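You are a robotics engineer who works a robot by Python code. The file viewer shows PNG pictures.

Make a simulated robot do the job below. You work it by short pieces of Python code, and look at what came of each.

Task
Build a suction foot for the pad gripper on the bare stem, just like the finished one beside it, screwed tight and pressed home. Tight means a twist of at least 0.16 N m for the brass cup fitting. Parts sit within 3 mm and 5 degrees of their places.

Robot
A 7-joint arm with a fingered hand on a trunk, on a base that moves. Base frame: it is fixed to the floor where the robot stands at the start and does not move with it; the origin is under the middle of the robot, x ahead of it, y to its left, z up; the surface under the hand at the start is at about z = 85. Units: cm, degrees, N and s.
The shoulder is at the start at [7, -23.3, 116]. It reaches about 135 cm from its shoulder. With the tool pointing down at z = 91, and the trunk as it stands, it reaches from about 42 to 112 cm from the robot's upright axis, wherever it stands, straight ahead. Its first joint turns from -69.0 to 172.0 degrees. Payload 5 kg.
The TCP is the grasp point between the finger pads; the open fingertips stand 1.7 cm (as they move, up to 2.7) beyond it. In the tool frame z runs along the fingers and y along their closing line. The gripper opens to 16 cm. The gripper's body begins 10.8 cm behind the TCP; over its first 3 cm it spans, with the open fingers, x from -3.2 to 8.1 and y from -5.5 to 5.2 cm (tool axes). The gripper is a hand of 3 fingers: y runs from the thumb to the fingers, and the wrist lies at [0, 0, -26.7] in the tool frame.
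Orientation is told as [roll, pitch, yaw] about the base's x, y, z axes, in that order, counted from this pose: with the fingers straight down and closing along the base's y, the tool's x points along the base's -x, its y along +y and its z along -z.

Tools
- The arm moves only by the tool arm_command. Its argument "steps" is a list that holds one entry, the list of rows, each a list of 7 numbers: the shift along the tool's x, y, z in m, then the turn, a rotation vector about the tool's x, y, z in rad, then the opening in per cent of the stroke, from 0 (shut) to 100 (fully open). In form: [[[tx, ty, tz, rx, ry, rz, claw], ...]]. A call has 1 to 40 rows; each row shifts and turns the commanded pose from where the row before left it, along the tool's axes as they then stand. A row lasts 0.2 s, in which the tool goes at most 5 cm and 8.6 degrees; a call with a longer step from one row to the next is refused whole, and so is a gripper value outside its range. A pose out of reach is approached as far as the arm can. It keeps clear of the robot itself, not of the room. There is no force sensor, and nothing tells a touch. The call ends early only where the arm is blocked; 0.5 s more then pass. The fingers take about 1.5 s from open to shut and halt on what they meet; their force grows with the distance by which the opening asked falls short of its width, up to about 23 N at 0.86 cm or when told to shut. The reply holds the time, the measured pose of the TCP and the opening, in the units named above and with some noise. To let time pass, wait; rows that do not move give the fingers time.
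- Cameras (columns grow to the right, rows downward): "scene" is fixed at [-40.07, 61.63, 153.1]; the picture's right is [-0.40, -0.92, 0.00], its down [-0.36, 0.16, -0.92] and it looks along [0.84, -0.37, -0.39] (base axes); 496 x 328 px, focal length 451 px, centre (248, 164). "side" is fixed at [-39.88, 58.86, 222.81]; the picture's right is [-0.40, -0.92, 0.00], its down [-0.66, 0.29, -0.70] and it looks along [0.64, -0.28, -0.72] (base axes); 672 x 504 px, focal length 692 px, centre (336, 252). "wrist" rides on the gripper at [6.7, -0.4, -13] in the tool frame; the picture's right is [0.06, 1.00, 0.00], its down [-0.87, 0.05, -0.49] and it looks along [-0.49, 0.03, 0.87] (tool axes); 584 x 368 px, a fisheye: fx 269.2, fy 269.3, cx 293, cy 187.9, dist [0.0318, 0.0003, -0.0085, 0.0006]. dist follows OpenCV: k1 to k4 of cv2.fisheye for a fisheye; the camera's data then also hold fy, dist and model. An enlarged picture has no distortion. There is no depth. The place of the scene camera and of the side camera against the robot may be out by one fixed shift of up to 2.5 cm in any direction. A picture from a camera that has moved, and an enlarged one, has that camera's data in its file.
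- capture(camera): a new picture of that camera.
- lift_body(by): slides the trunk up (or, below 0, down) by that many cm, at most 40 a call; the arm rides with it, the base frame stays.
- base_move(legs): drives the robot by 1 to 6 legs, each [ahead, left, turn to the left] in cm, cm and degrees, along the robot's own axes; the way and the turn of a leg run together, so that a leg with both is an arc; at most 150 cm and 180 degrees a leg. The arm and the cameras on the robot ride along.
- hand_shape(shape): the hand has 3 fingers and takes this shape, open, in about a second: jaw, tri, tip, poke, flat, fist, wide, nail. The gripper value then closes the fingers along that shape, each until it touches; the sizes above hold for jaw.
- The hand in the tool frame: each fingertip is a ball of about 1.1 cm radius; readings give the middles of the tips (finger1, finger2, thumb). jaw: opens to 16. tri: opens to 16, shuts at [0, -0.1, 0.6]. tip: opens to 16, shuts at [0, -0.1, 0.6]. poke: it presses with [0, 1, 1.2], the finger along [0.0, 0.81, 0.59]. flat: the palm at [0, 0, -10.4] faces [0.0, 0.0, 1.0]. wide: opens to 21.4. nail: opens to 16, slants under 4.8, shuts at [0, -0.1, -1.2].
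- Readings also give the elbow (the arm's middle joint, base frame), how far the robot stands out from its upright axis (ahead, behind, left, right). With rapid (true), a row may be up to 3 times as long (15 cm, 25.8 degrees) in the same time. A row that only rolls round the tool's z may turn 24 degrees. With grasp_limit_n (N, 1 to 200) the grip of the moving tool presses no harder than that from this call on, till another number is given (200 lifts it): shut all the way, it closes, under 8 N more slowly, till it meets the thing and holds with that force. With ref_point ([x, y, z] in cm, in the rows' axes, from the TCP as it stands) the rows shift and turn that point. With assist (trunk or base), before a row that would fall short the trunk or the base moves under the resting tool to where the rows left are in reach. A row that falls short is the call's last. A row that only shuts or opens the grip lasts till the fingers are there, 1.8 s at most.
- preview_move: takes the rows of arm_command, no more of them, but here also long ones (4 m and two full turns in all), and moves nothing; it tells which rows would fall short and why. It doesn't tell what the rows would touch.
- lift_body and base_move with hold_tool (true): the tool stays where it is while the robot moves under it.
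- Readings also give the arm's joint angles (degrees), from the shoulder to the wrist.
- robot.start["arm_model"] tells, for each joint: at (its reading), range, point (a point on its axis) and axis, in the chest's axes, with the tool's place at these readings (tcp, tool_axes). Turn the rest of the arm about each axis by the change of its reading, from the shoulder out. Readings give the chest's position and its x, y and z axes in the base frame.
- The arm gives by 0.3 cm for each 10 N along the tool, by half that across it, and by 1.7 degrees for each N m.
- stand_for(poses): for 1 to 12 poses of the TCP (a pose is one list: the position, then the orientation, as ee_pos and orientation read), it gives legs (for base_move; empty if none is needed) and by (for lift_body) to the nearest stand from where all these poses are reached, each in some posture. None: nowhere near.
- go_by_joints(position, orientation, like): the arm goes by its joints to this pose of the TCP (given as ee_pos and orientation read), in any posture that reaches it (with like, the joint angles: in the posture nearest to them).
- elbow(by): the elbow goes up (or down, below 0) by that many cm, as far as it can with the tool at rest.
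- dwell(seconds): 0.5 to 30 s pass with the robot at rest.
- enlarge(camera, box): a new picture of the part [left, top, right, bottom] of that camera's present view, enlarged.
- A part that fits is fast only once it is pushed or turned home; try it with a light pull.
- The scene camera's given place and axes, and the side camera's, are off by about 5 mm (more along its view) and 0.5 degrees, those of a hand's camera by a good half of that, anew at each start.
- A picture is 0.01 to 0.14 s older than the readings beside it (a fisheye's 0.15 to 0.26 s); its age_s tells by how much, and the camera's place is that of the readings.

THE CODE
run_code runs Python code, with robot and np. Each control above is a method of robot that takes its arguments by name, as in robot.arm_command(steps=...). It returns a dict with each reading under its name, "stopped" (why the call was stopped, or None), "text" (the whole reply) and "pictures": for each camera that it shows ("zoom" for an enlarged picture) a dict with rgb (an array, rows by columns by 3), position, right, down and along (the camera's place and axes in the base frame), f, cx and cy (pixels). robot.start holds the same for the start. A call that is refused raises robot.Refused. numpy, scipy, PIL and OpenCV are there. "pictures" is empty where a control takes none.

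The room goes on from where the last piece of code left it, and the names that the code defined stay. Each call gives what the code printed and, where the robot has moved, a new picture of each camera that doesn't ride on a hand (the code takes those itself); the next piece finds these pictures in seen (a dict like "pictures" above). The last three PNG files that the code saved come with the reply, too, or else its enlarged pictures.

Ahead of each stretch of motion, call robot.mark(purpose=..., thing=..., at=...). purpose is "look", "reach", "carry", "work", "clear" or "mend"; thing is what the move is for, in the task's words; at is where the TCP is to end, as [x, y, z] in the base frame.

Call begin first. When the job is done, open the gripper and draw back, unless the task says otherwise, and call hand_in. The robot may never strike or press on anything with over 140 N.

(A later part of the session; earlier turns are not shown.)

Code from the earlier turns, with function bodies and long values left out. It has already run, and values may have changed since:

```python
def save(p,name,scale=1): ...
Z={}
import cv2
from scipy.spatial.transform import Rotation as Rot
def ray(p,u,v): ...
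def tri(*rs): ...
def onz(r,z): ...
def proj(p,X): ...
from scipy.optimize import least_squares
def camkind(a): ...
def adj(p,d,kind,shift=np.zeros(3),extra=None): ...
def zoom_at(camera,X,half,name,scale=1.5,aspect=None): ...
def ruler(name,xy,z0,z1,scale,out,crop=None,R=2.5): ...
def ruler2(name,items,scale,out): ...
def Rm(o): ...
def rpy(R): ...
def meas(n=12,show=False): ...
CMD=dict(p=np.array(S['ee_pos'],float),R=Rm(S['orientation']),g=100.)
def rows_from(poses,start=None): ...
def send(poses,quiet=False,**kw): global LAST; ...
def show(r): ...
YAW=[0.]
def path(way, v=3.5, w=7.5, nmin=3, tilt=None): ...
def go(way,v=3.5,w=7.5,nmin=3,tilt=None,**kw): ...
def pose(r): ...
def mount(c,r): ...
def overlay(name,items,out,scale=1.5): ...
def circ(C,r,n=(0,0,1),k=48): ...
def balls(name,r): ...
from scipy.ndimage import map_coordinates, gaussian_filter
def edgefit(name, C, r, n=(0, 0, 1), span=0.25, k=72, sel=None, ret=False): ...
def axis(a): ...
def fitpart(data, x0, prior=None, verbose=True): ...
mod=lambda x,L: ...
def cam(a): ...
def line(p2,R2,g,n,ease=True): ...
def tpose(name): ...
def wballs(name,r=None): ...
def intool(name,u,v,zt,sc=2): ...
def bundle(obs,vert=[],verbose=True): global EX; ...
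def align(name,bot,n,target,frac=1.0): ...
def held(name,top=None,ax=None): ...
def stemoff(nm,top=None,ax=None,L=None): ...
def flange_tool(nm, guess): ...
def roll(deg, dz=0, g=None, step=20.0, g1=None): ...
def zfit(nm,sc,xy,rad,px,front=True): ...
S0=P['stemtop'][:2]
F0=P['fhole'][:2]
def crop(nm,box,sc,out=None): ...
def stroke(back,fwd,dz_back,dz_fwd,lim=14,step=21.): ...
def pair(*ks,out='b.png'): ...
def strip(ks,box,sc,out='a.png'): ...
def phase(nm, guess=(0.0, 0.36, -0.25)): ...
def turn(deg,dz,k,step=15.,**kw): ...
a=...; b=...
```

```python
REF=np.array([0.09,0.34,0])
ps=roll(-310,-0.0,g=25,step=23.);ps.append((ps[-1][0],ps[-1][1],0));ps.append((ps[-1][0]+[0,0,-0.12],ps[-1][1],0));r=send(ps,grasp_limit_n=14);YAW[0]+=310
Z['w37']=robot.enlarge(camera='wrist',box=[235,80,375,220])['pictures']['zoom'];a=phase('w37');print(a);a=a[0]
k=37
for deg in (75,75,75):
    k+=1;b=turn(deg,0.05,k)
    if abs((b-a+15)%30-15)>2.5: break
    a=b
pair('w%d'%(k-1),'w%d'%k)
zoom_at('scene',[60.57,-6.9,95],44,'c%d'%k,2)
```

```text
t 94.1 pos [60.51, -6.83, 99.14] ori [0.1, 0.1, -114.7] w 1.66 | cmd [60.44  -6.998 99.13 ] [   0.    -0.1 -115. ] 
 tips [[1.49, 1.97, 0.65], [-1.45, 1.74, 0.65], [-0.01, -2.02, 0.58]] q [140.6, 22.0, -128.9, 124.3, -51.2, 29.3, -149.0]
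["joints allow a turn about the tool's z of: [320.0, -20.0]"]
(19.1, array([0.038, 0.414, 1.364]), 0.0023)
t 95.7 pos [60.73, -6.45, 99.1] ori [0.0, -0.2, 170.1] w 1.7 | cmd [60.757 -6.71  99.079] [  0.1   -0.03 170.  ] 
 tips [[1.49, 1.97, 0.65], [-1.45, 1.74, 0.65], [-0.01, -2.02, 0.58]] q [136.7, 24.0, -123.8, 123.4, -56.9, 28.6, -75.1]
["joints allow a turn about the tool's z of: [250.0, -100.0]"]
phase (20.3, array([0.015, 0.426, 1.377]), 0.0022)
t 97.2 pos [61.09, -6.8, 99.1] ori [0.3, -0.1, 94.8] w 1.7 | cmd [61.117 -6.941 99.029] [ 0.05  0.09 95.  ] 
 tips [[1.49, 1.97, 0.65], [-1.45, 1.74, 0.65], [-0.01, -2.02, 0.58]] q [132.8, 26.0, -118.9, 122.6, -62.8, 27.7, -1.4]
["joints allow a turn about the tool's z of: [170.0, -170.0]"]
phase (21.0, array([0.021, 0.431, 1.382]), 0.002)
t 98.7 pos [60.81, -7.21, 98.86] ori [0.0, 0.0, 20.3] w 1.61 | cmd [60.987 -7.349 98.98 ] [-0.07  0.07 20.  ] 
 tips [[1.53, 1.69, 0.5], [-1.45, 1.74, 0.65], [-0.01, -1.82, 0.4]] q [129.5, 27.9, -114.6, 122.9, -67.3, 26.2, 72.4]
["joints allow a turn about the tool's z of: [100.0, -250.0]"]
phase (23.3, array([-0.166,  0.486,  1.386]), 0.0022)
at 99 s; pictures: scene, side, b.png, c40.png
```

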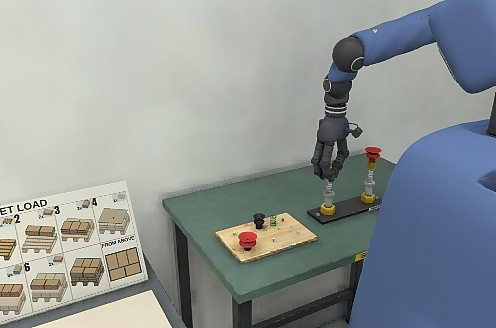

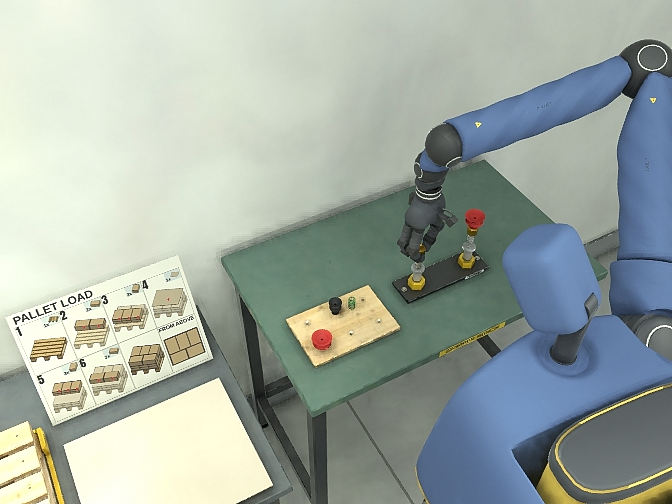

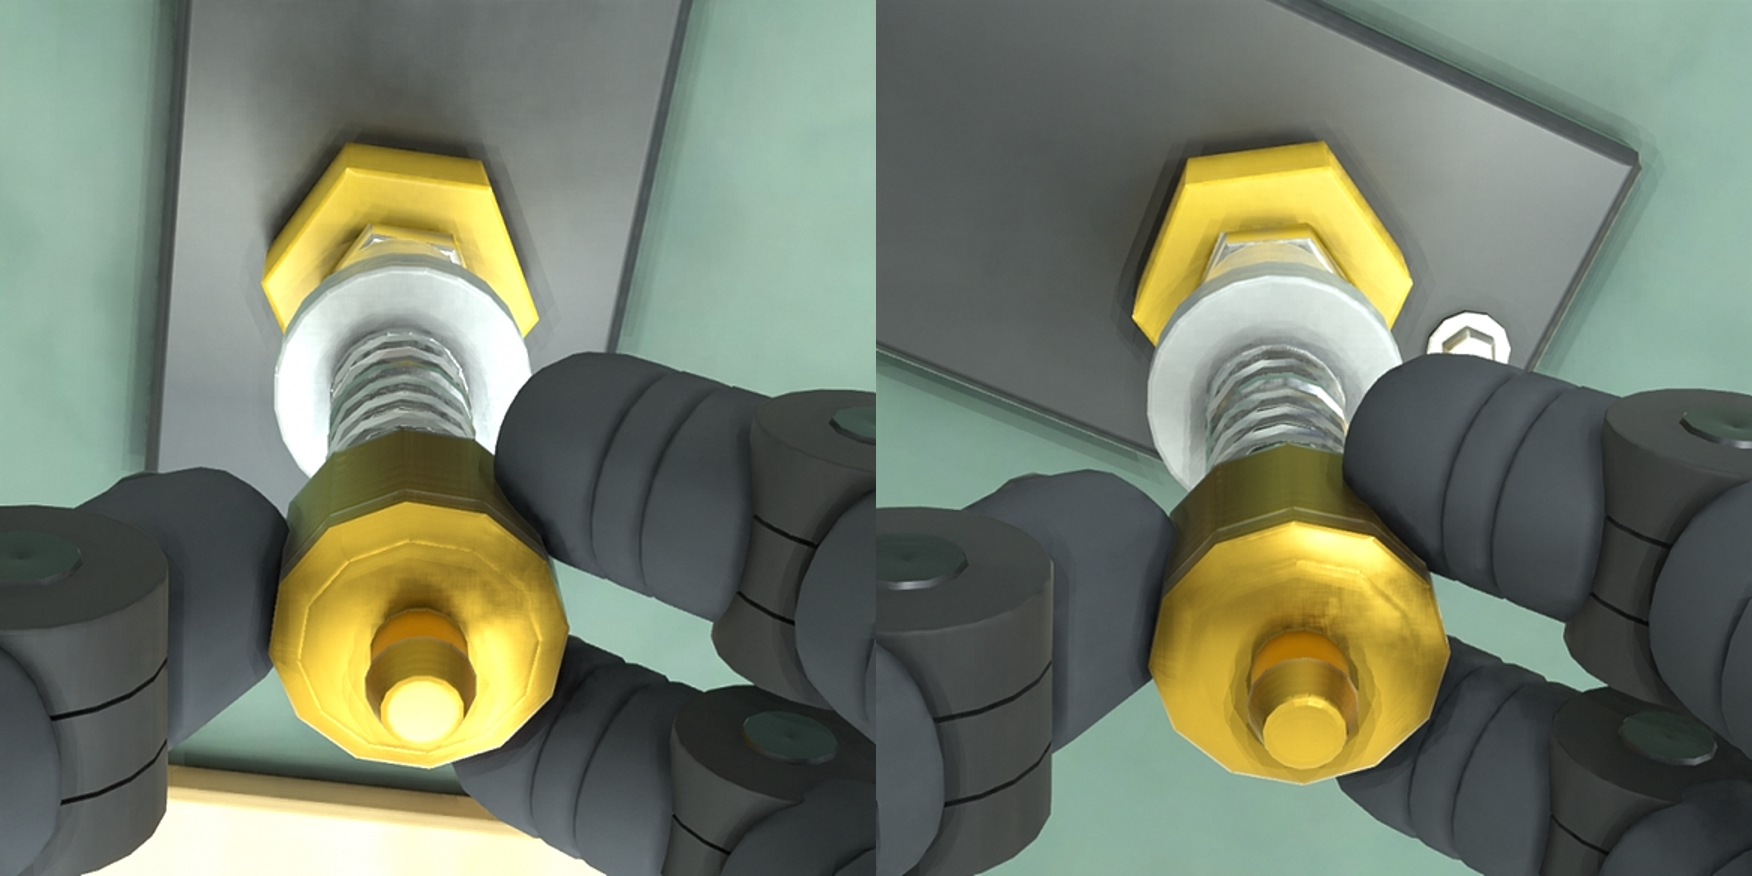

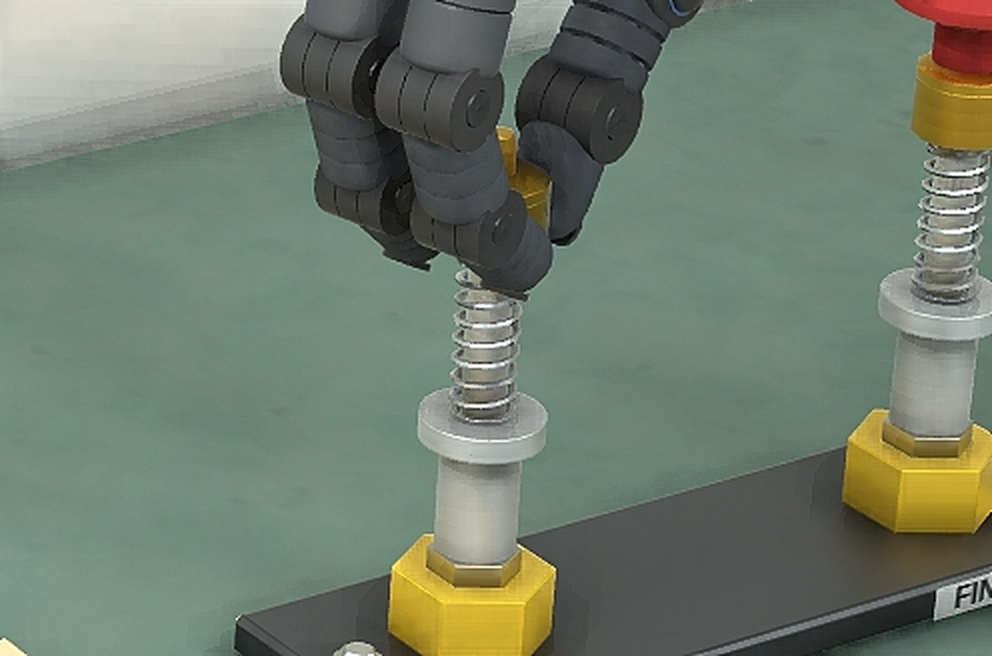

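```python
b=turn(15,0.0,41,step=5.)
pair('w40','w41')
zoom_at('scene',[60.57,-6.9,92],30,'c41b',2)
strip(['c36b','c41b'],(300,0,700,656),4,'a.png')
```

```text
t 100.0 pos [60.64, -7.22, 98.81] ori [0.2, 0.1, 5.5] w 1.62 | cmd [60.906 -7.391 98.98 ] [-0.09  0.05  5.  ] 
 tips [[1.52, 1.71, 0.5], [-1.49, 1.88, 0.62], [-0.01, -1.82, 0.4]] q [128.8, 28.2, -113.9, 123.0, -67.9, 26.1, 87.2]
["joints allow a turn about the tool's z of: [80.0, -260.0]"]
phase (14.9, array([-0.252,  0.513,  1.388]), 0.0027)
at 100 s; pictures: scene, side, b.png, c41b.png, a.png
```

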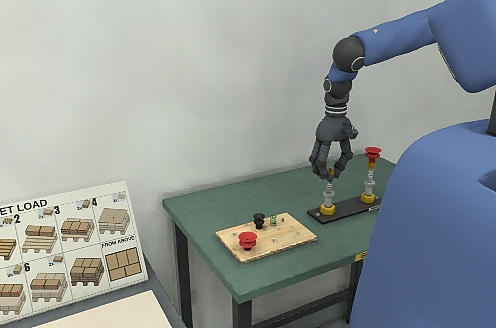

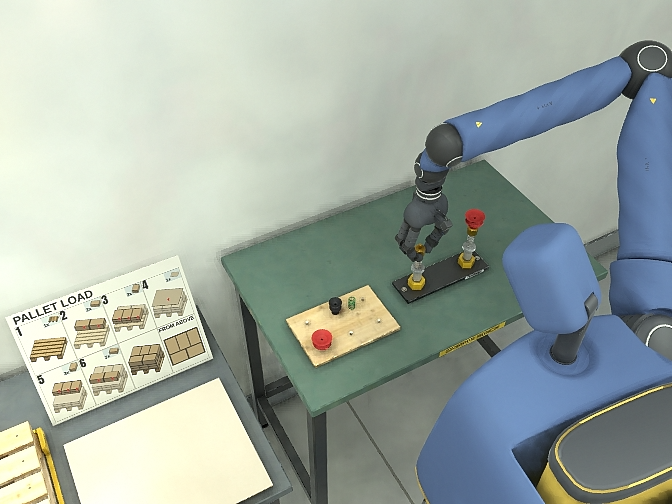

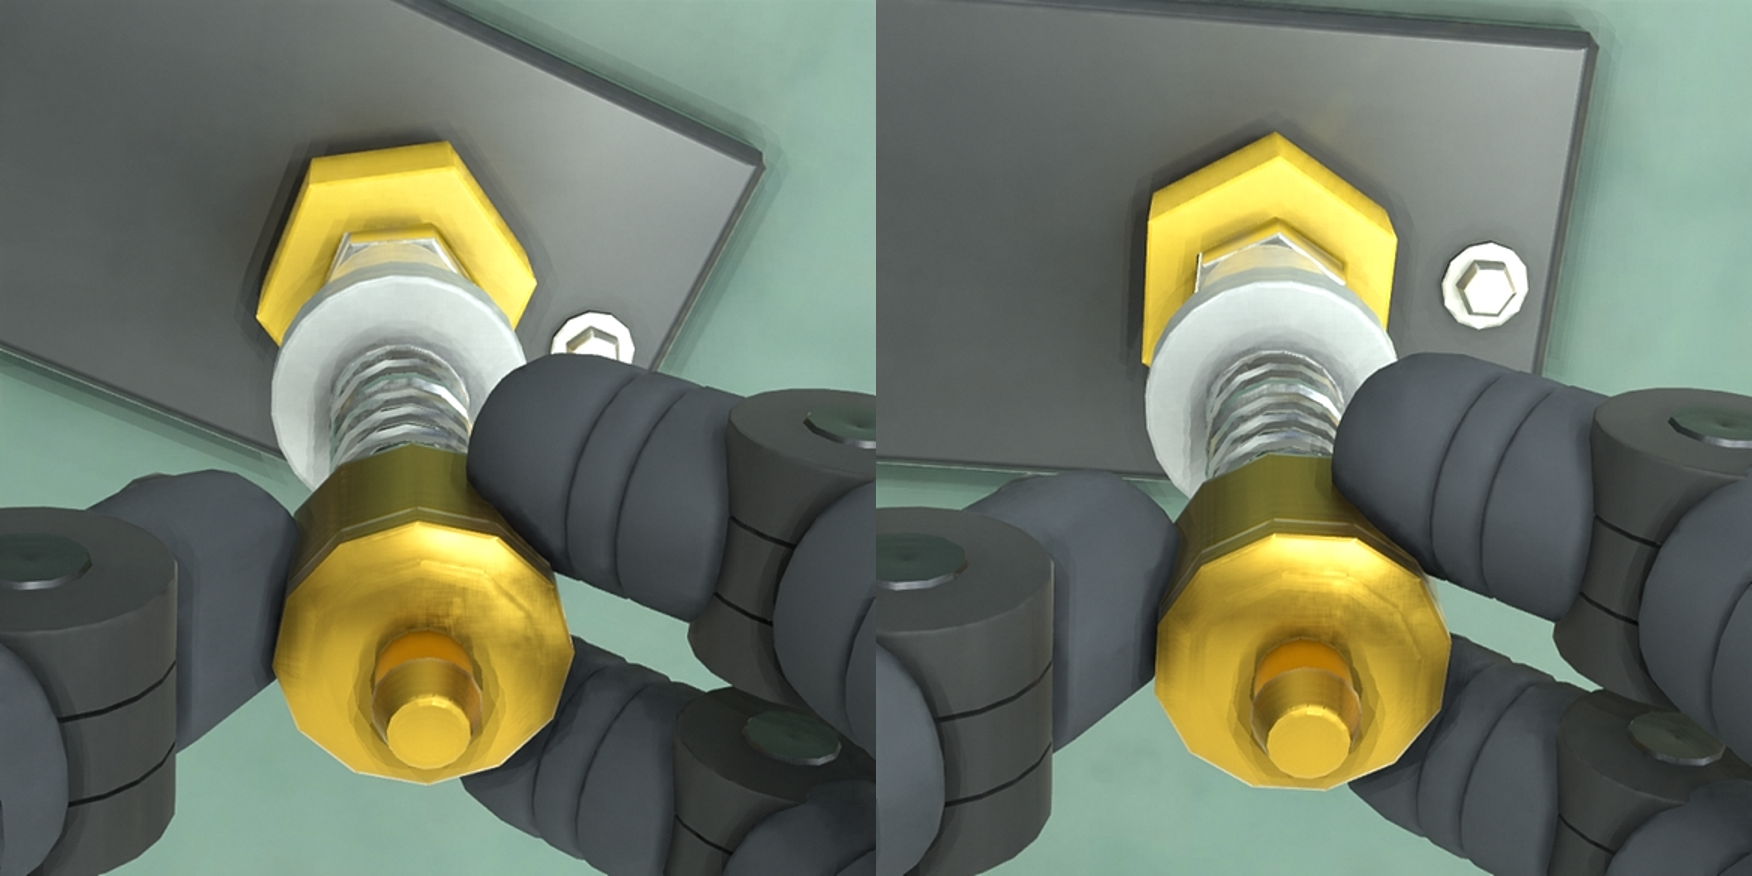

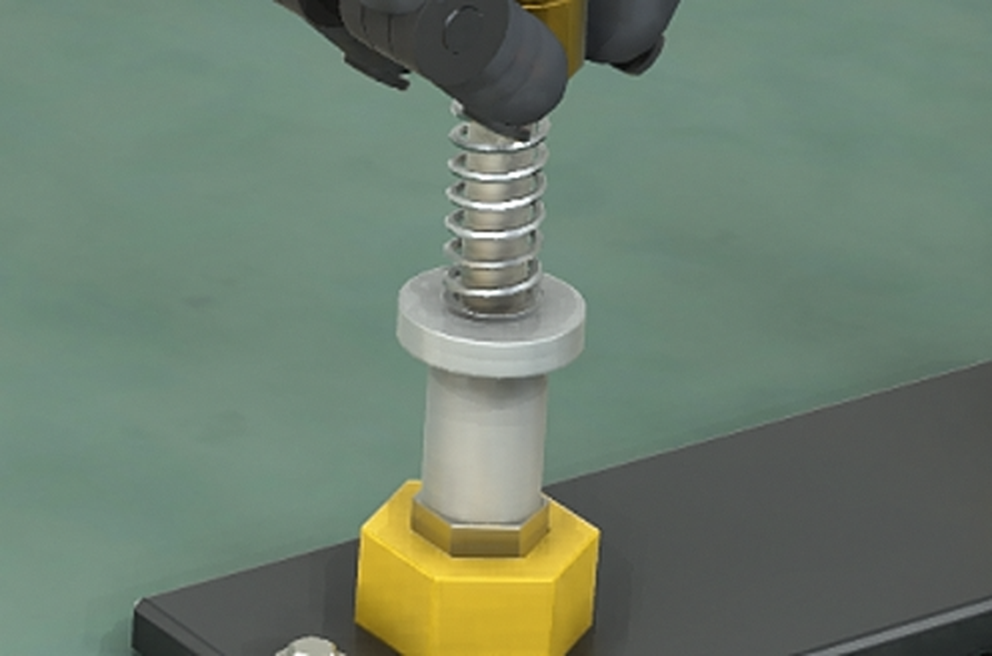

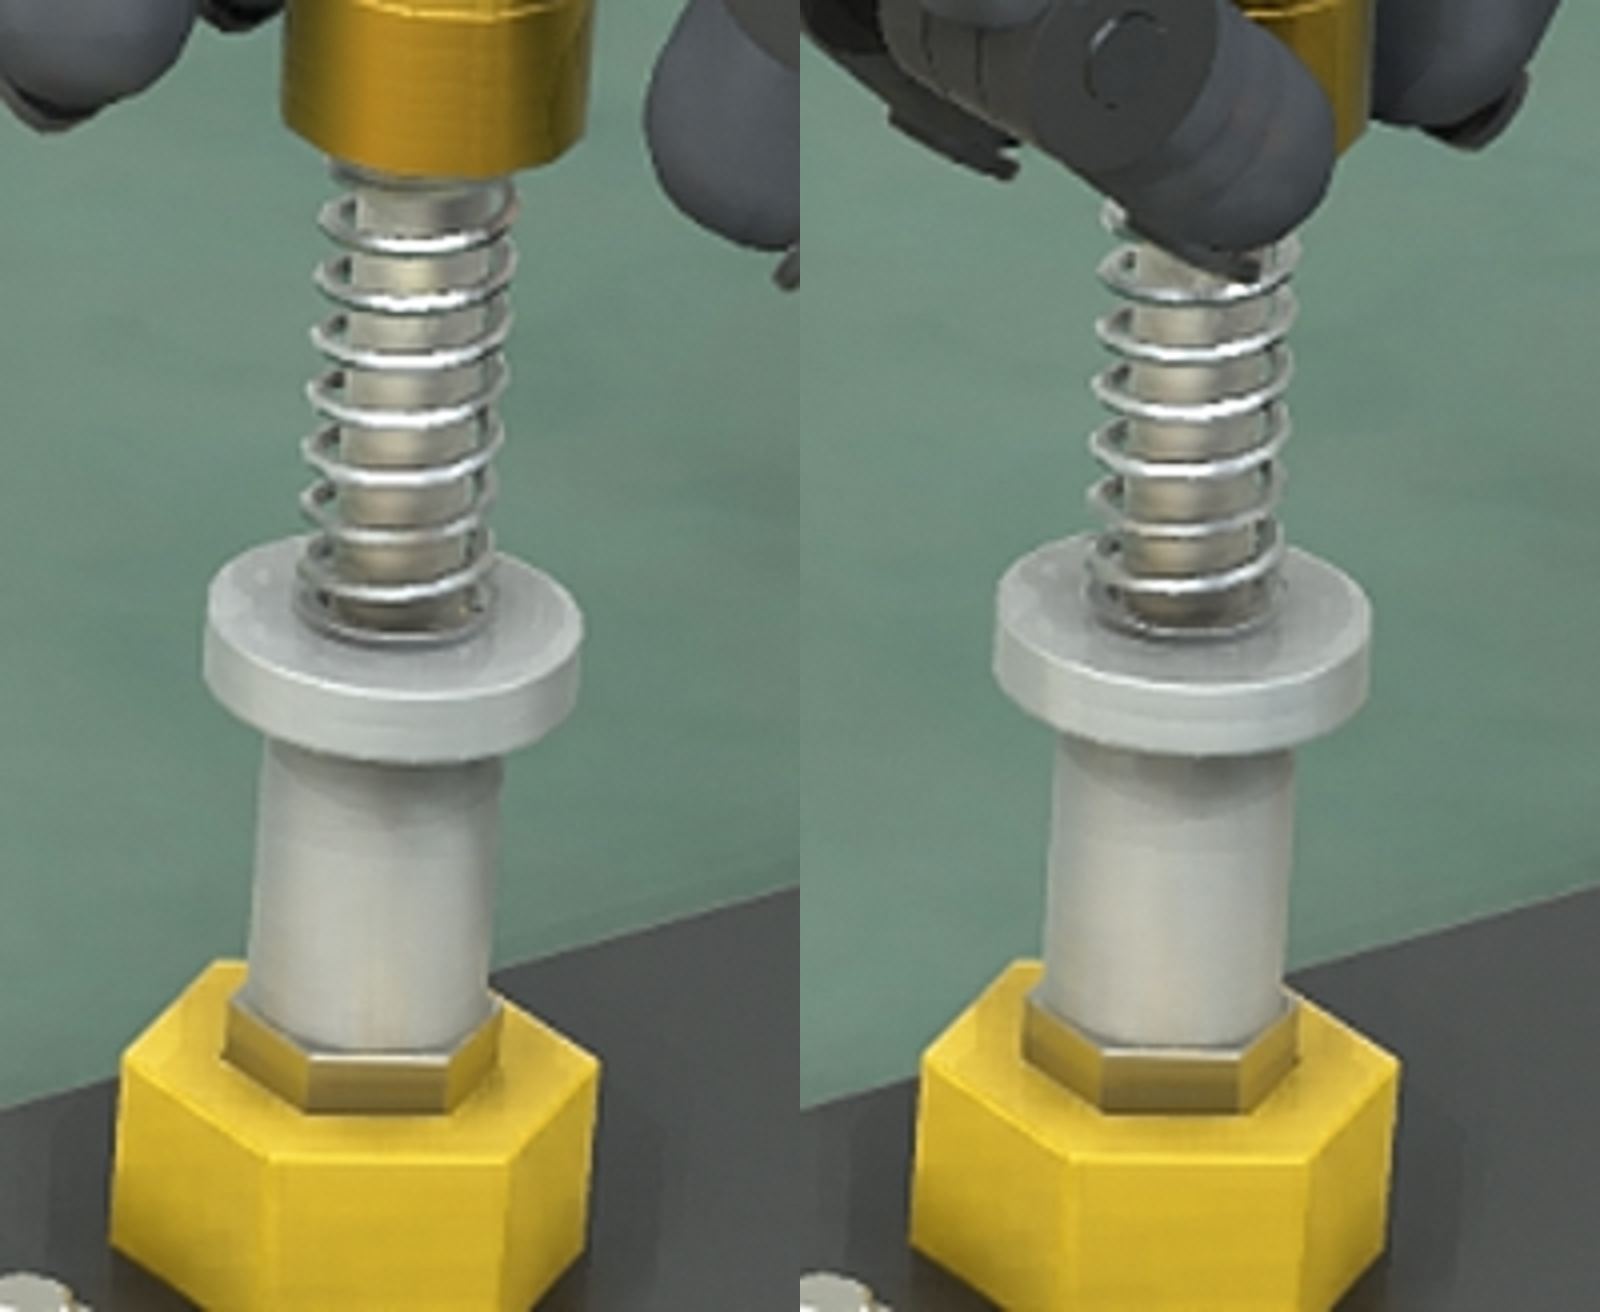

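```python
r=send([(CMD['p'],CMD['R'],0)]*2,grasp_limit_n=200)
Z['w42']=robot.enlarge(camera='wrist',box=[235,80,375,220])['pictures']['zoom'];print(phase('w42',(-.2,.45,-.25)))
b=turn(15,0.0,43,step=5.)
pair('w42','w43')
zoom_at('scene',[60.57,-6.9,95],44,'c43',2)
```

```text
t 100.6 pos [60.66, -7.23, 98.8] ori [0.2, 0.1, 5.5] w 1.57 | cmd [60.906 -7.391 98.98 ] [-0.09  0.05  5.  ] 
 tips [[1.52, 1.71, 0.5], [-1.49, 1.88, 0.62], [-0.01, -1.82, 0.4]] q [128.8, 28.2, -113.9, 123.0, -67.9, 26.1, 87.2]
["joints allow a turn about the tool's z of: [80.0, -260.0]"]
(14.8, array([-0.262,  0.538,  1.391]), 0.003)
t 101.8 pos [60.64, -7.31, 98.87] ori [-0.2, 0.1, -9.8] w 1.53 | cmd [60.816 -7.411 98.98 ] [ -0.1    0.03 -10.  ] 
 tips [[1.48, 1.26, 0.36], [-1.49, 2.1, 0.59], [-0.01, -1.82, 0.4]] q [128.5, 28.2, -113.2, 123.0, -68.8, 26.0, 102.5]
["joints allow a turn about the tool's z of: [70.0, -280.0]"]
phase (0.4, array([-0.524,  0.542,  1.391]), 0.0017)
at 102 s; pictures: scene, side, b.png, c43.png
```

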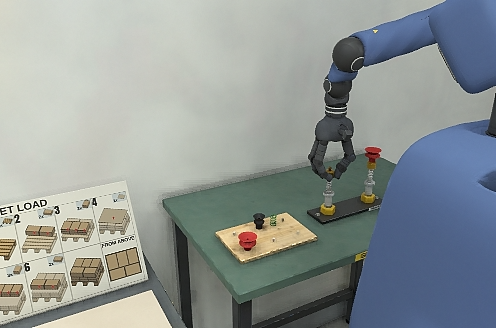

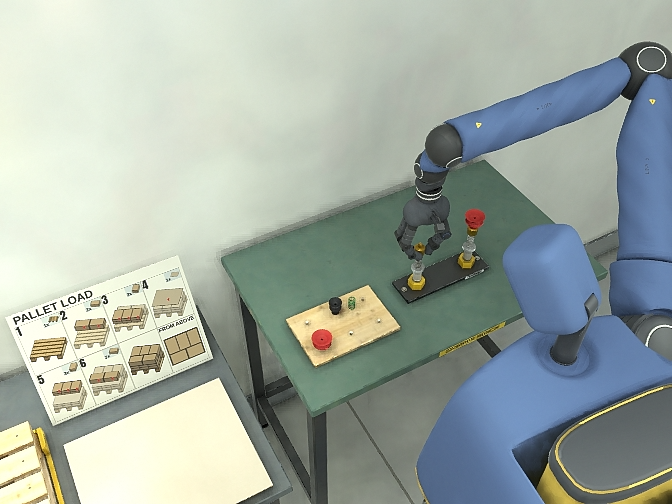

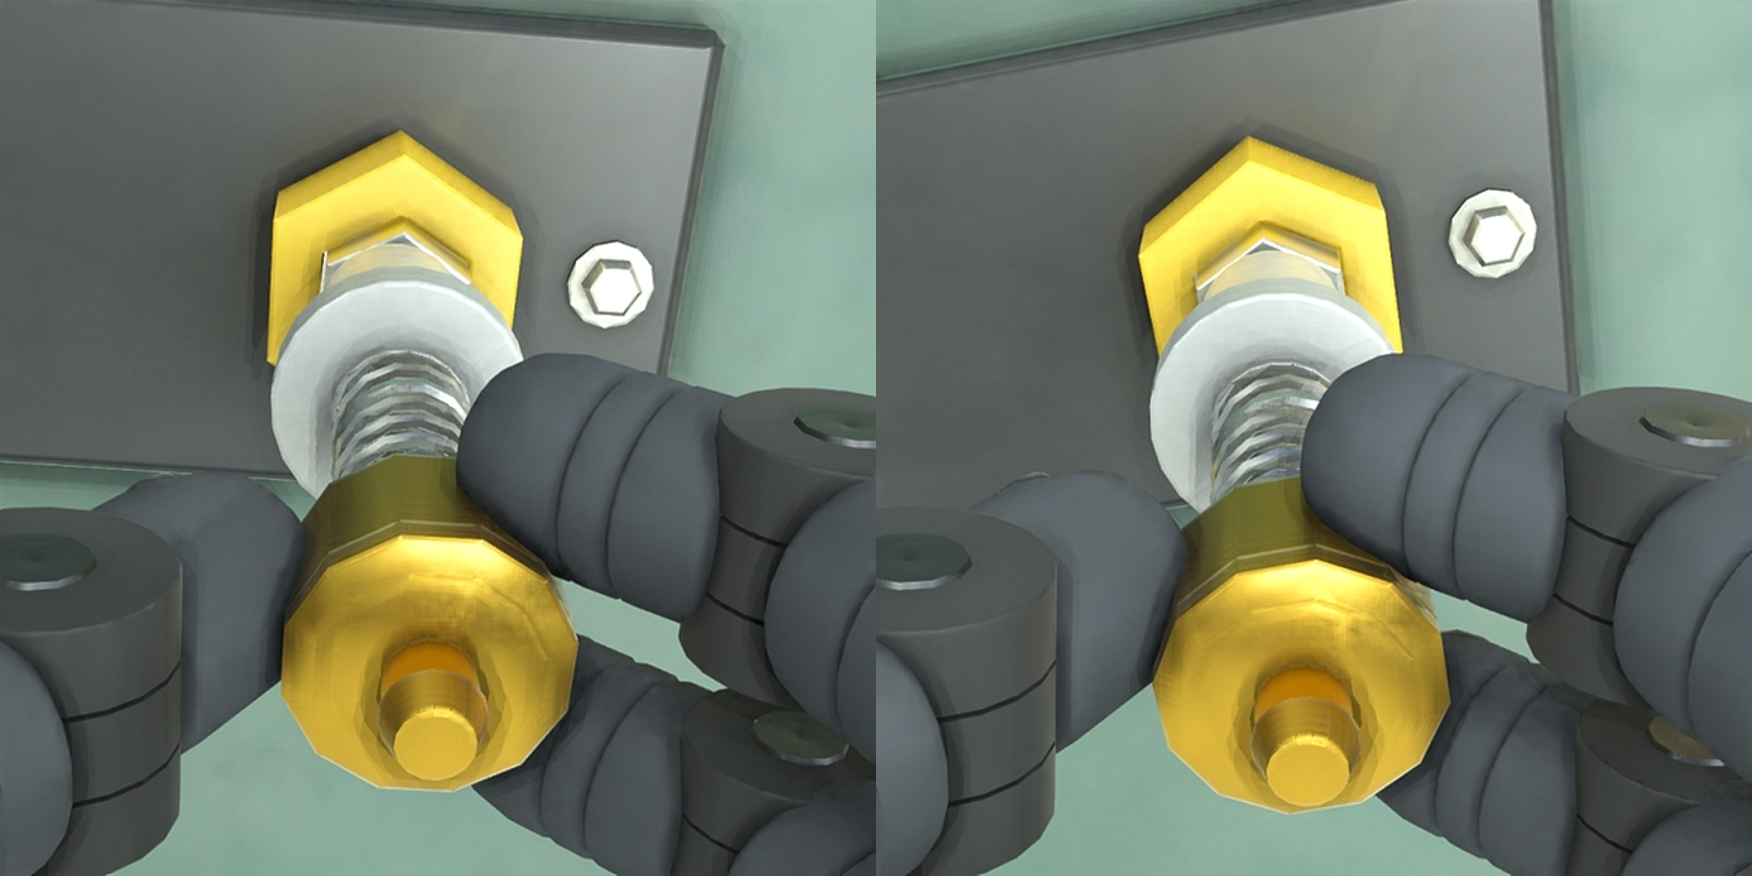

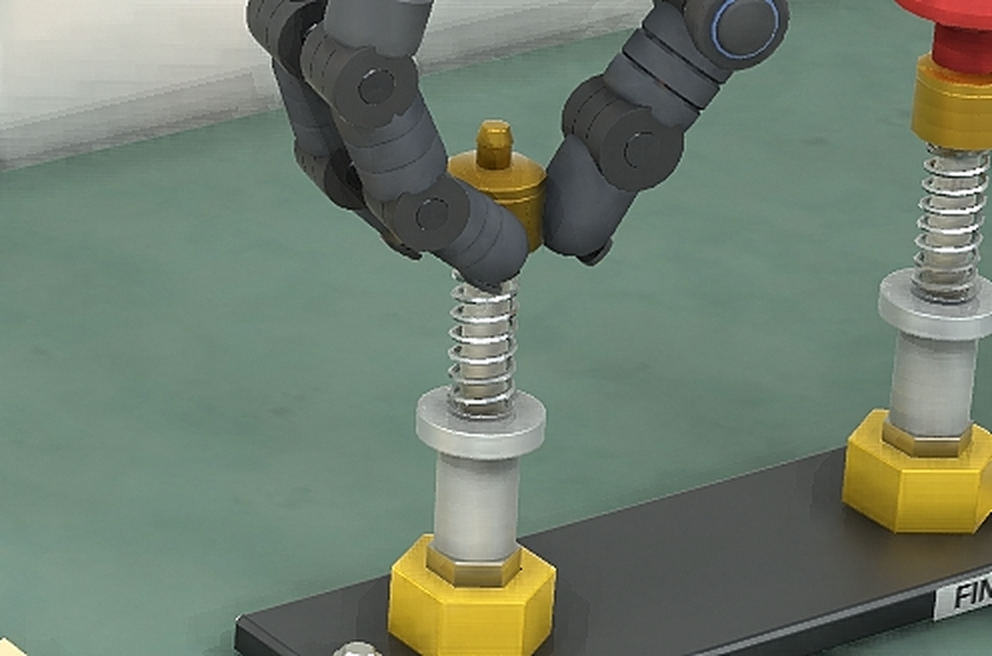

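```python
BOXES=[[150,0,440,150],[60,20,240,200],[350,20,530,200]]
def wide(tag):
    for i,bx in enumerate(BOXES): Z['w%s_%d'%(tag,i)]=robot.enlarge(camera='wrist',box=bx)['pictures']['zoom']
    Z['w%s_f'%tag]=robot.capture(camera='wrist')['pictures']['wrist']
wide('L')
r=send([(CMD['p'],CMD['R'],25),(CMD['p'],CMD['R'],25)])
wide('U')
Z['w44']=robot.enlarge(camera='wrist',box=[235,80,375,220])['pictures']['zoom'];print(phase('w44',(0.1,.3,-.25)))
pair('wL_0','wU_0',out='b.png');pair('wL_1','wL_2',out='a.png')
zoom_at('scene',[60.57,-6.9,100.3],26,'c44',2);strip(['c36','c44'],(400,250,580,650),4,'c44.png')
```

```text
t 103.2 pos [60.88, -7.18, 98.8] ori [-0.3, 0.0, -10.0] w 3.95 | cmd [60.816 -7.411 98.98 ] [ -0.1    0.03 -10.  ] 
 tips [[1.55, 3.23, 0.64], [-1.52, 3.06, 0.73], [0.01, -3.21, 0.51]] q [128.5, 28.1, -113.3, 123.0, -68.8, 25.9, 102.7]
["joints allow a turn about the tool's z of: [70.0, -280.0]"]
(26.5, array([0.178, 0.412, 1.399]), 0.0015)
at 103 s; pictures: scene, side, b.png, a.png, c44.png
```

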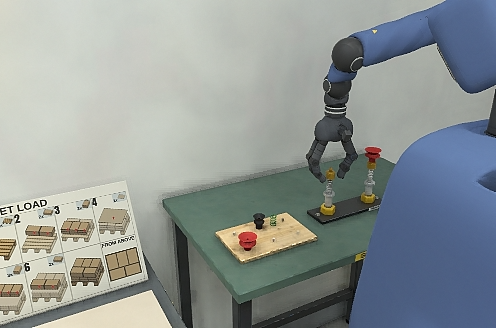

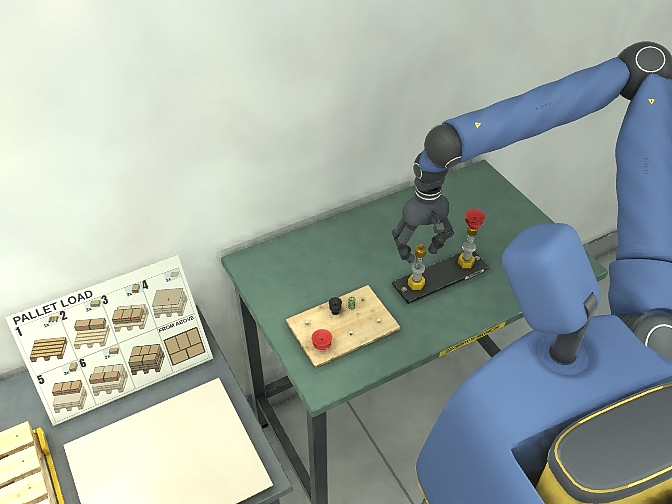

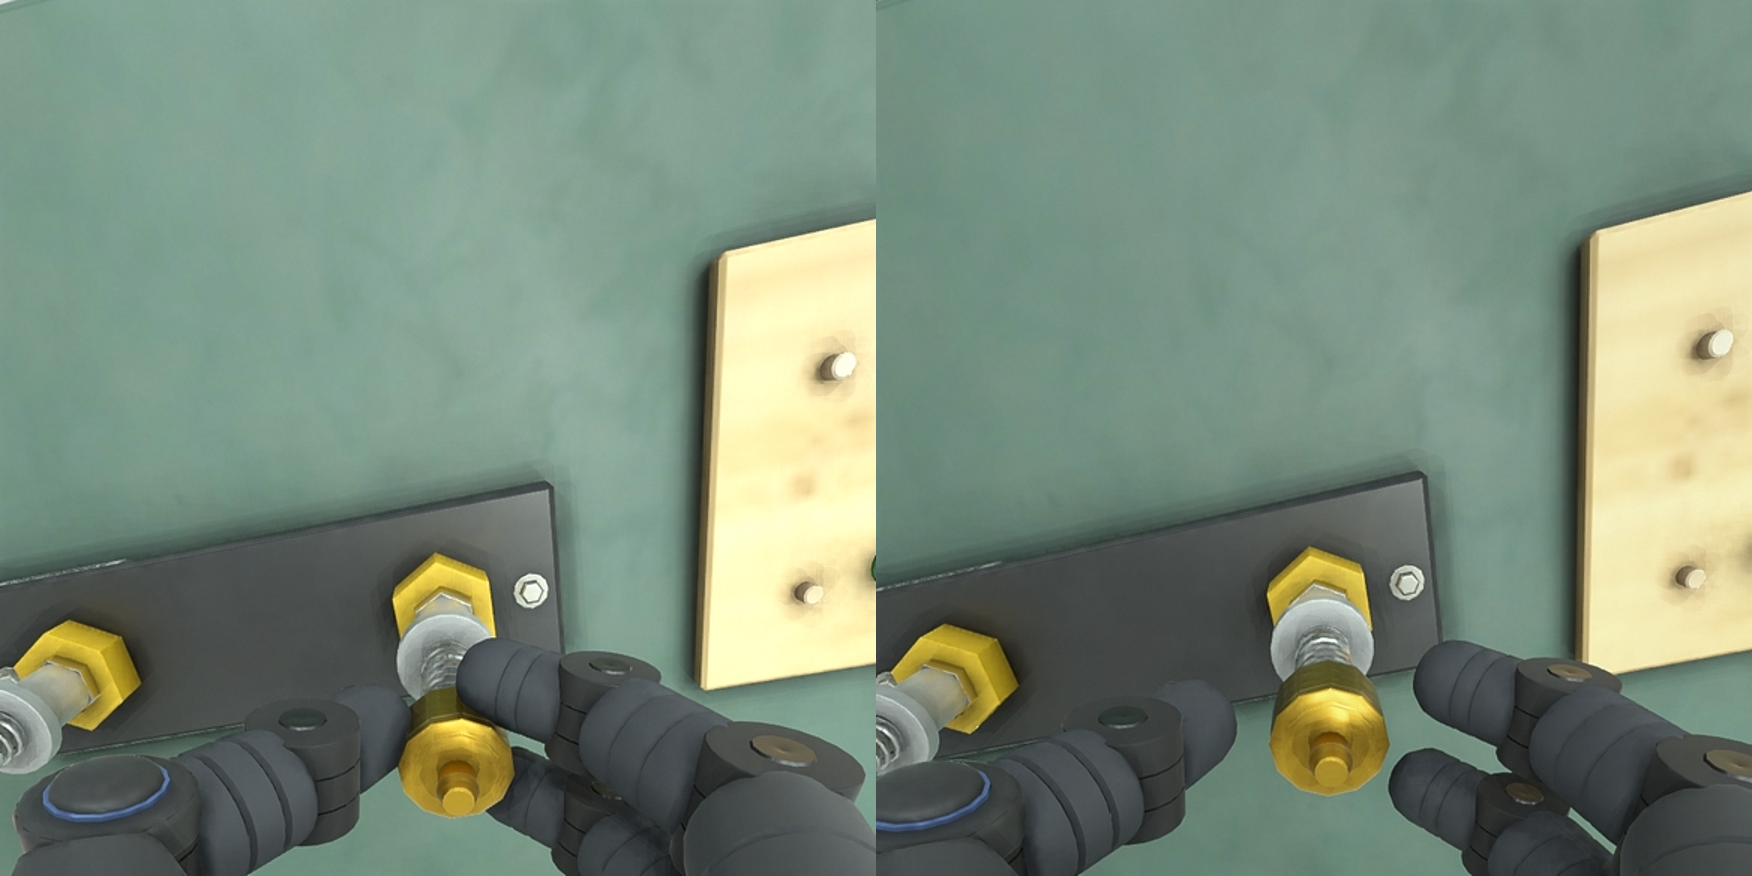

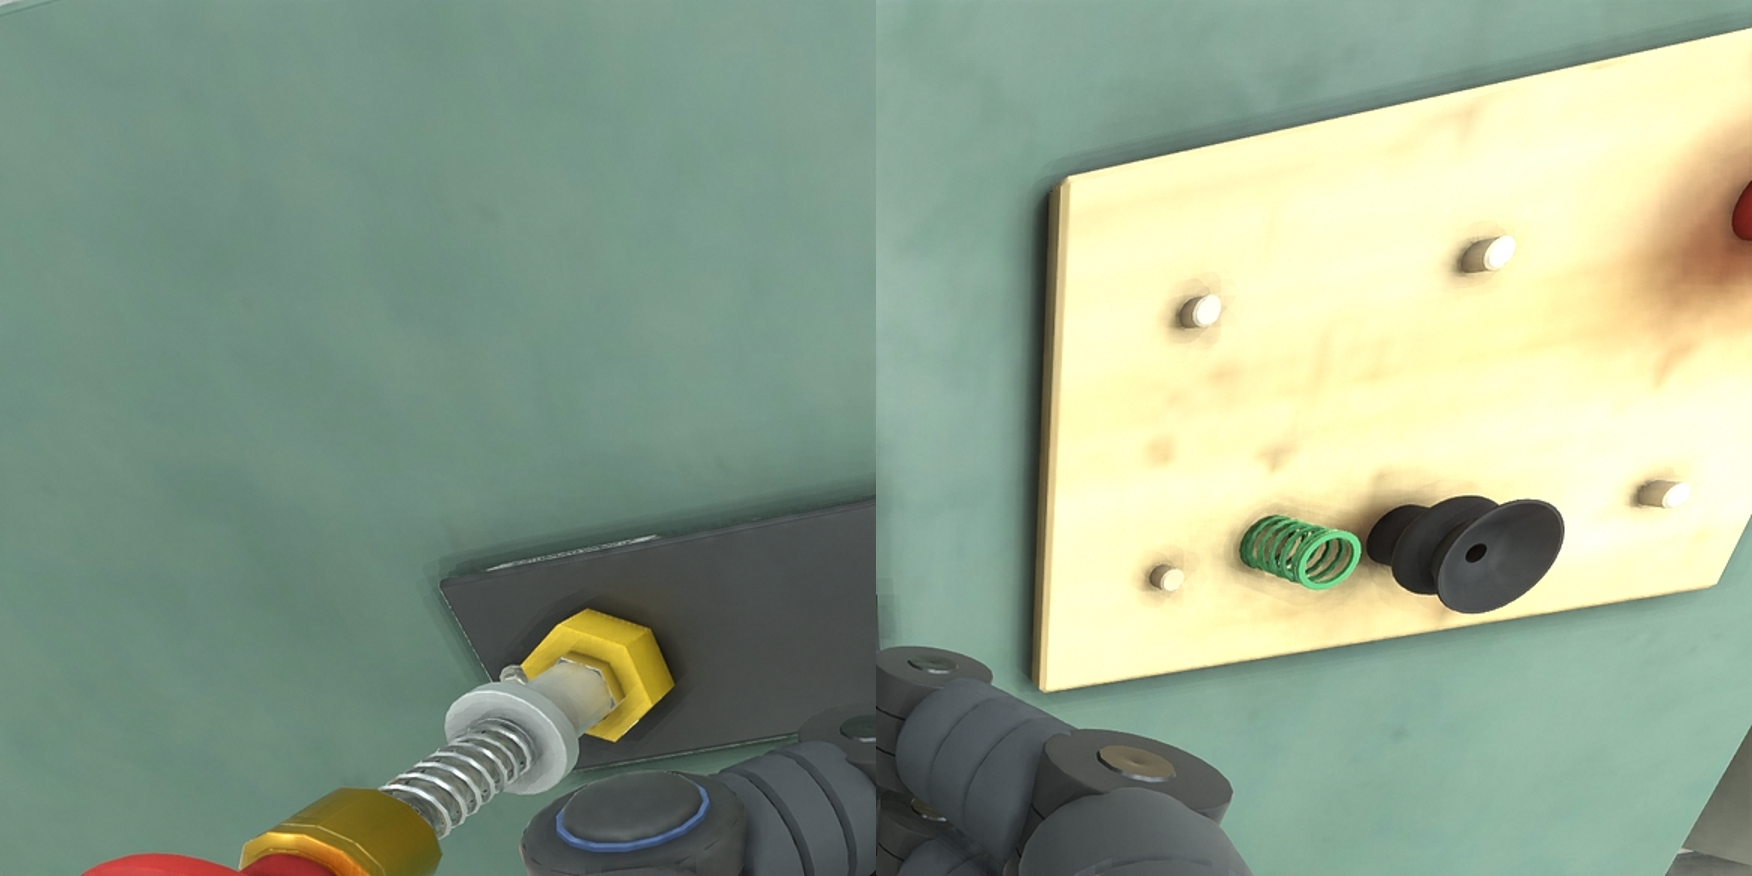

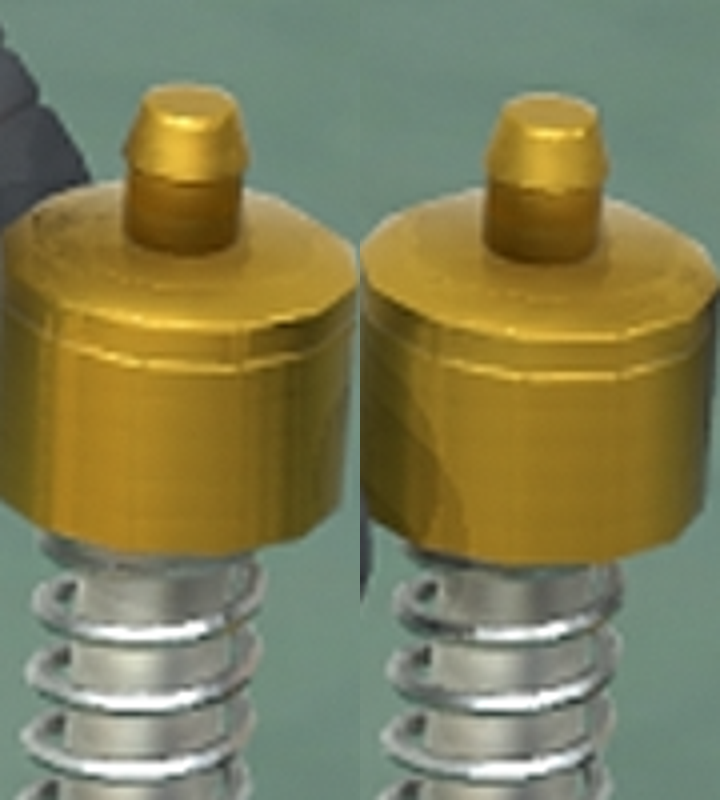

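```python
def spring_back(A='L',B='U',show=True):
    X=[];obsB=[]
    for i in range(3):
        a,b='w%s_%d'%(A,i),'w%s_%d'%(B,i)
        ga=cv2.cvtColor(Z[a]['rgb'].astype('uint8'),cv2.COLOR_RGB2GRAY);gb=cv2.cvtColor(Z[b]['rgb'].astype('uint8'),cv2.COLOR_RGB2GRAY)
        gb=np.clip((gb-np.median(gb))*ga.std()/gb.std()+np.median(ga),0,255).astype('uint8')
        f=cv2.goodFeaturesToTrack(ga,200,0.01,8,blockSize=7)
        g,st,err=cv2.calcOpticalFlowPyrLK(ga,gb,f,None,winSize=(21,21),maxLevel=3)
        f2,_,_=cv2.calcOpticalFlowPyrLK(gb,ga,g,None,winSize=(21,21),maxLevel=3)
        ca=cam(a)
        for u,v,w in zip(f[:,0],g[:,0],f2[:,0]):
            if np.linalg.norm(u-w)>0.2: continue
            x=onz(ray(ca,*(u+.5)),86.3)
            onboard=49<x[0]<66 and 4<x[1]<28;onplate=abs(x[0]-61.3)<4.2 and -28<x[1]<-1 and np.linalg.norm(x[:2]-S0)>3.0
            if (onboard or onplate) and np.linalg.norm(u-v)>0.5 and ga[int(u[1])-6:int(u[1])+7,int(u[0])-6:int(u[0])+7].size: X.append(x);obsB.append((a,v+.5))
    X=np.array(X);p,R=tpose('w%s_0'%A)
    def res(x):
        Q=Rot.from_rotvec(np.radians(x[3:])).as_matrix()
        Y=(X-p-x[:3])@Q+p
        return np.concatenate([proj(CA[a],y)[0]-v for y,(a,v) in zip(Y,obsB)])
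    CA={a:cam(a) for a,_ in obsB}
    s=least_squares(res,np.zeros(6),loss='soft_l1',f_scale=1.0);s=least_squares(res,s.x,loss='cauchy',f_scale=0.4)
    e=np.linalg.norm(s.fun.reshape(-1,2),axis=1)
    print(len(X),'points; inliers',(e<.8).sum(),'median',np.median(e).round(2),'shift',s.x[:3],'turn xyz',s.x[3:],'shift tool',R.T@s.x[:3]);return s.x
sb=spring_back()
print('bottom',zfit('c44',2,S0,1.33,[(400+510/2-180,250+565/2)]))
```

```text
156 points; inliers 121 median 0.39 shift [ 0.266  0.023 -0.106] turn xyz [-0.107 -0.057 -1.486] shift tool [-0.258  0.069  0.106]
bottom [97.386]
at 103 s; pictures: none, as the robot has not moved
```

```python
def plate_yaw(nm,yawcmd,dbg=False):
    # true yaw of the hand from the long edges of the plate (hand assumed upright)
    p,R=tpose(nm);c=cam(nm);im=gaussian_filter(Z[nm]['rgb'].astype(float),(0.8,0.8,0))
    g=im[...,1]-(im[...,0]+im[...,2])/2
    u=np.array([*(S0-F0),0]);u/=np.linalg.norm(u);v=np.array([u[1],-u[0],0]);out=[]
    for sg in(-1,1):
        pts=[]
        for s in np.arange(-14,4.5,0.25):
            ts=np.linspace(2.9,4.8,191);X=np.array([*S0,85.9])+s*u+np.outer(sg*ts,v)
            q=proj(c,X)-.5
            if q.min()<1 or q.max()>582: continue
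            val=map_coordinates(g,[q[:,1],q[:,0]],order=1)
            if not(val[:15].mean()<4 and val[-15:].mean()>12): continue
            i=np.argmax(val>9);pts.append(R.T@(X[i]-p))
        pts=np.array(pts)
        if len(pts)<14: continue
        m=pts[:,:2].mean(0);d0=(R.T@u)[:2];a0=np.arctan2(d0[1],d0[0])
        s=least_squares(lambda x:(pts[:,:2]-m)@[-np.sin(x[0]),np.cos(x[0])]-x[1],[a0,0],loss='cauchy',f_scale=0.01)
        out.append((sg,len(pts),round(float((np.degrees(s.x[0])-yawcmd+180)%360-180),2),round(float(np.median(abs(s.fun))),3)))
    return out
for nm,y in [('w33',65),('w34',-10),('w35',-65),('w36',-65),('w39',95),('w40',20),('w41',5),('w42',5),('w43',-10),('wL_0',-10),('wU_0',-10),('w44',-10)]:
    print(nm,y,plate_yaw(nm,y),Z[nm]['age_s'])
```

```text
w33 65 [] 0.231
w34 -10 [] 0.221
w35 -65 [(1, 14, 84.78, 0.012)] 0.228
w36 -65 [(-1, 18, 85.01, 0.004), (1, 21, 84.89, 0.023)] 0.235
w39 95 [] 0.218
w40 20 [] 0.224
w41 5 [] 0.246
w42 5 [] 0.215
w43 -10 [] 0.22
wL_0 -10 [(-1, 42, 86.36, 0.007)] 0.22
wU_0 -10 [(-1, 44, 84.87, 0.009)] 0.226
w44 -10 [] 0.226
at 103 s; pictures: none, as the robot has not moved
```

```python
def hexyaw(nm,yawcmd):
    p,R=tpose(nm);c=cam(nm);im=Z[nm]['rgb'].astype(float)
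    yel=gaussian_filter(np.minimum(im[...,0],im[...,1])-im[...,2],0.7)
    a0=np.arctan2(R[1,0],R[0,0]);pts=[]
    for t in a0+np.radians(np.arange(-75,76,1.)):
        rr=np.linspace(1.5,2.8,261);X=np.array([*S0,85.95])+np.outer(rr,[np.cos(t),np.sin(t),0])
        q=proj(c,X)-.5;v=map_coordinates(yel,[q[:,1],q[:,0]],order=1);i=np.where(v>55)[0]
        if len(i) and i[-1]<258: pts.append((R.T@(X[i[-1]]-p))[:2])
    pts=np.array(pts);c0=(R.T@(np.array([*S0,85.95])-p))[:2]
    pts=pts[np.abs(np.degrees(np.arctan2(*(pts-c0).T[::-1])))<55]
    def f(x):
        d=pts-x[:2];a=(np.arctan2(d[:,1],d[:,0])-x[2])%(np.pi/3)-np.pi/6
        return np.concatenate([np.linalg.norm(d,axis=1)*np.cos(a)-1.93,(x[:2]-c0)*0.01])
    best=min((least_squares(f,[*c0,a],loss='cauchy',f_scale=0.01) for a in np.radians([0,15,30,45])),key=lambda s:s.cost)
    return round(float((np.degrees(best.x[2])-yawcmd)%60),2),round(float(np.median(abs(best.fun))),4)
def plate_yaw(nm,yawcmd):
    p,R=tpose(nm);c=cam(nm);im=gaussian_filter(Z[nm]['rgb'].astype(float),(0.7,0.7,0))
    g=im[...,1]-im[...,0]
    u=np.array([*(S0-F0),0]);u/=np.linalg.norm(u);v=np.array([u[1],-u[0],0]);out=[]
    for sg in(-1,1):
        pts=[]
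        for s in np.arange(-14,4.0,0.1):
            ts=np.linspace(2.6,5.0,241);X=np.array([*S0,85.9])+s*u+np.outer(sg*ts,v)
            q=proj(c,X)-.5;ok=(q.min(1)>1)&(q.max(1)<582)
            if ok.sum()<60: continue
            X=X[ok];q=q[ok];val=map_coordinates(g,[q[:,1],q[:,0]],order=1)
            if not(val[:8].mean()<8 and val[-8:].mean()>17): continue
            i=np.argmax(val>13);pts.append(R.T@(X[i]-p))
        pts=np.array(pts)
        if len(pts)<25: continue
        m=np.median(pts[:,:2],0);d0=(R.T@u)[:2];a0=np.arctan2(d0[1],d0[0])
        s=least_squares(lambda x:(pts[:,:2]-m)@[-np.sin(x[0]),np.cos(x[0])]-x[1],[a0,0],loss='cauchy',f_scale=0.01)
        out.append((sg,len(pts),round(float((np.degrees(s.x[0])-yawcmd+180)%360-180),2),round(float(np.median(abs(s.fun))),3)))
    return out
for nm,y in [('w28',-15),('w33',65),('w34',-10),('w35',-65),('w36',-65),('w39',95),('w40',20),('w41',5),('w42',5),('w43',-10),('wL_0',-10),('wU_0',-10),('w44',-10)]:
    print(nm,y,plate_yaw(nm,y),hexyaw(nm,y))
pair('w34','w43','w44')
```

```text
w28 -15 [(-1, 46, 84.76, 0.003)] (55.01, 0.0019)
w33 65 [(-1, 47, 84.79, 0.004), (1, 66, 84.74, 0.005)] (54.67, 0.0018)
w34 -10 [(-1, 44, 86.68, 0.004)] (57.04, 0.0013)
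w35 -65 [(-1, 95, 84.77, 0.004), (1, 68, 84.41, 0.013)] (54.84, 0.0013)
w36 -65 [(-1, 87, 84.91, 0.006), (1, 98, 84.37, 0.022)] (55.02, 0.0013)
w39 95 [(-1, 37, 88.56, 0.004), (1, 35, 88.47, 0.008)] (58.66, 0.002)
w40 20 [(-1, 29, 89.24, 0.004), (1, 31, 89.23, 0.003)] (59.29, 0.0023)
w41 5 [] (55.37, 0.0013)
w42 5 [] (55.31, 0.0014)
w43 -10 [(-1, 58, 86.05, 0.004)] (56.26, 0.0016)
wL_0 -10 [(-1, 180, 86.18, 0.009)] (56.26, 0.0021)
wU_0 -10 [(-1, 180, 84.7, 0.011), (1, 32, 84.29, 0.016)] (54.68, 0.002)
w44 -10 [(-1, 40, 84.53, 0.002), (1, 32, 84.52, 0.007)] (54.8, 0.0013)
at 103 s; pictures: none, as the robot has not moved
```

```python
r=send([(CMD['p'],CMD['R'],0)]*2,grasp_limit_n=200)
Z['w45']=robot.enlarge(camera='wrist',box=[235,80,375,220])['pictures']['zoom'];print('gripped',phase('w45',(0.1,.4,-.25)),hexyaw('w45',-10))
ps=roll(22,0.0,step=7.);ps+=[ps[-1]]*3;r=send(ps);YAW[0]-=22
Z['w46']=robot.enlarge(camera='wrist',box=[235,80,375,220])['pictures']['zoom'];print('loaded',phase('w46',(-0.2,.45,-.25)),hexyaw('w46',-32),plate_yaw('w46',-32))
wide('L2')
pair('w45','w46')
zoom_at('scene',[60.57,-6.9,95],44,'c46',2)
```

```text
t 104.7 pos [60.89, -7.17, 98.79] ori [-0.2, 0.0, -10.0] w 1.7 | cmd [60.816 -7.411 98.98 ] [ -0.1    0.03 -10.  ] 
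 tips [[1.56, 2.17, 0.6], [-1.43, 1.33, 0.69], [0.02, -2.25, 0.51]] q [128.5, 28.1, -113.3, 123.0, -68.8, 25.9, 102.7]
["joints allow a turn about the tool's z of: [70.0, -280.0]"]
gripped (26.8, array([0.127, 0.32 , 1.397]), 0.0026) (54.87, 0.0015)
t 106.5 pos [60.83, -7.23, 98.81] ori [0.1, -0.3, -31.1] w 1.52 | cmd [60.683 -7.396 98.981] [ -0.1   -0.01 -32.  ] 
 tips [[1.56, 1.87, 0.56], [-1.54, 0.99, 0.61], [-0.01, -1.99, 0.37]] q [127.5, 28.8, -111.8, 123.3, -70.0, 25.2, 123.7]
["joints allow a turn about the tool's z of: [50.0, -300.0]"]
loaded (9.2, array([0.248, 0.311, 1.393]), 0.0015) (55.97, 0.0028) [(-1, 52, 85.77, 0.002)]
at 107 s; pictures: scene, side, b.png, c46.png
```

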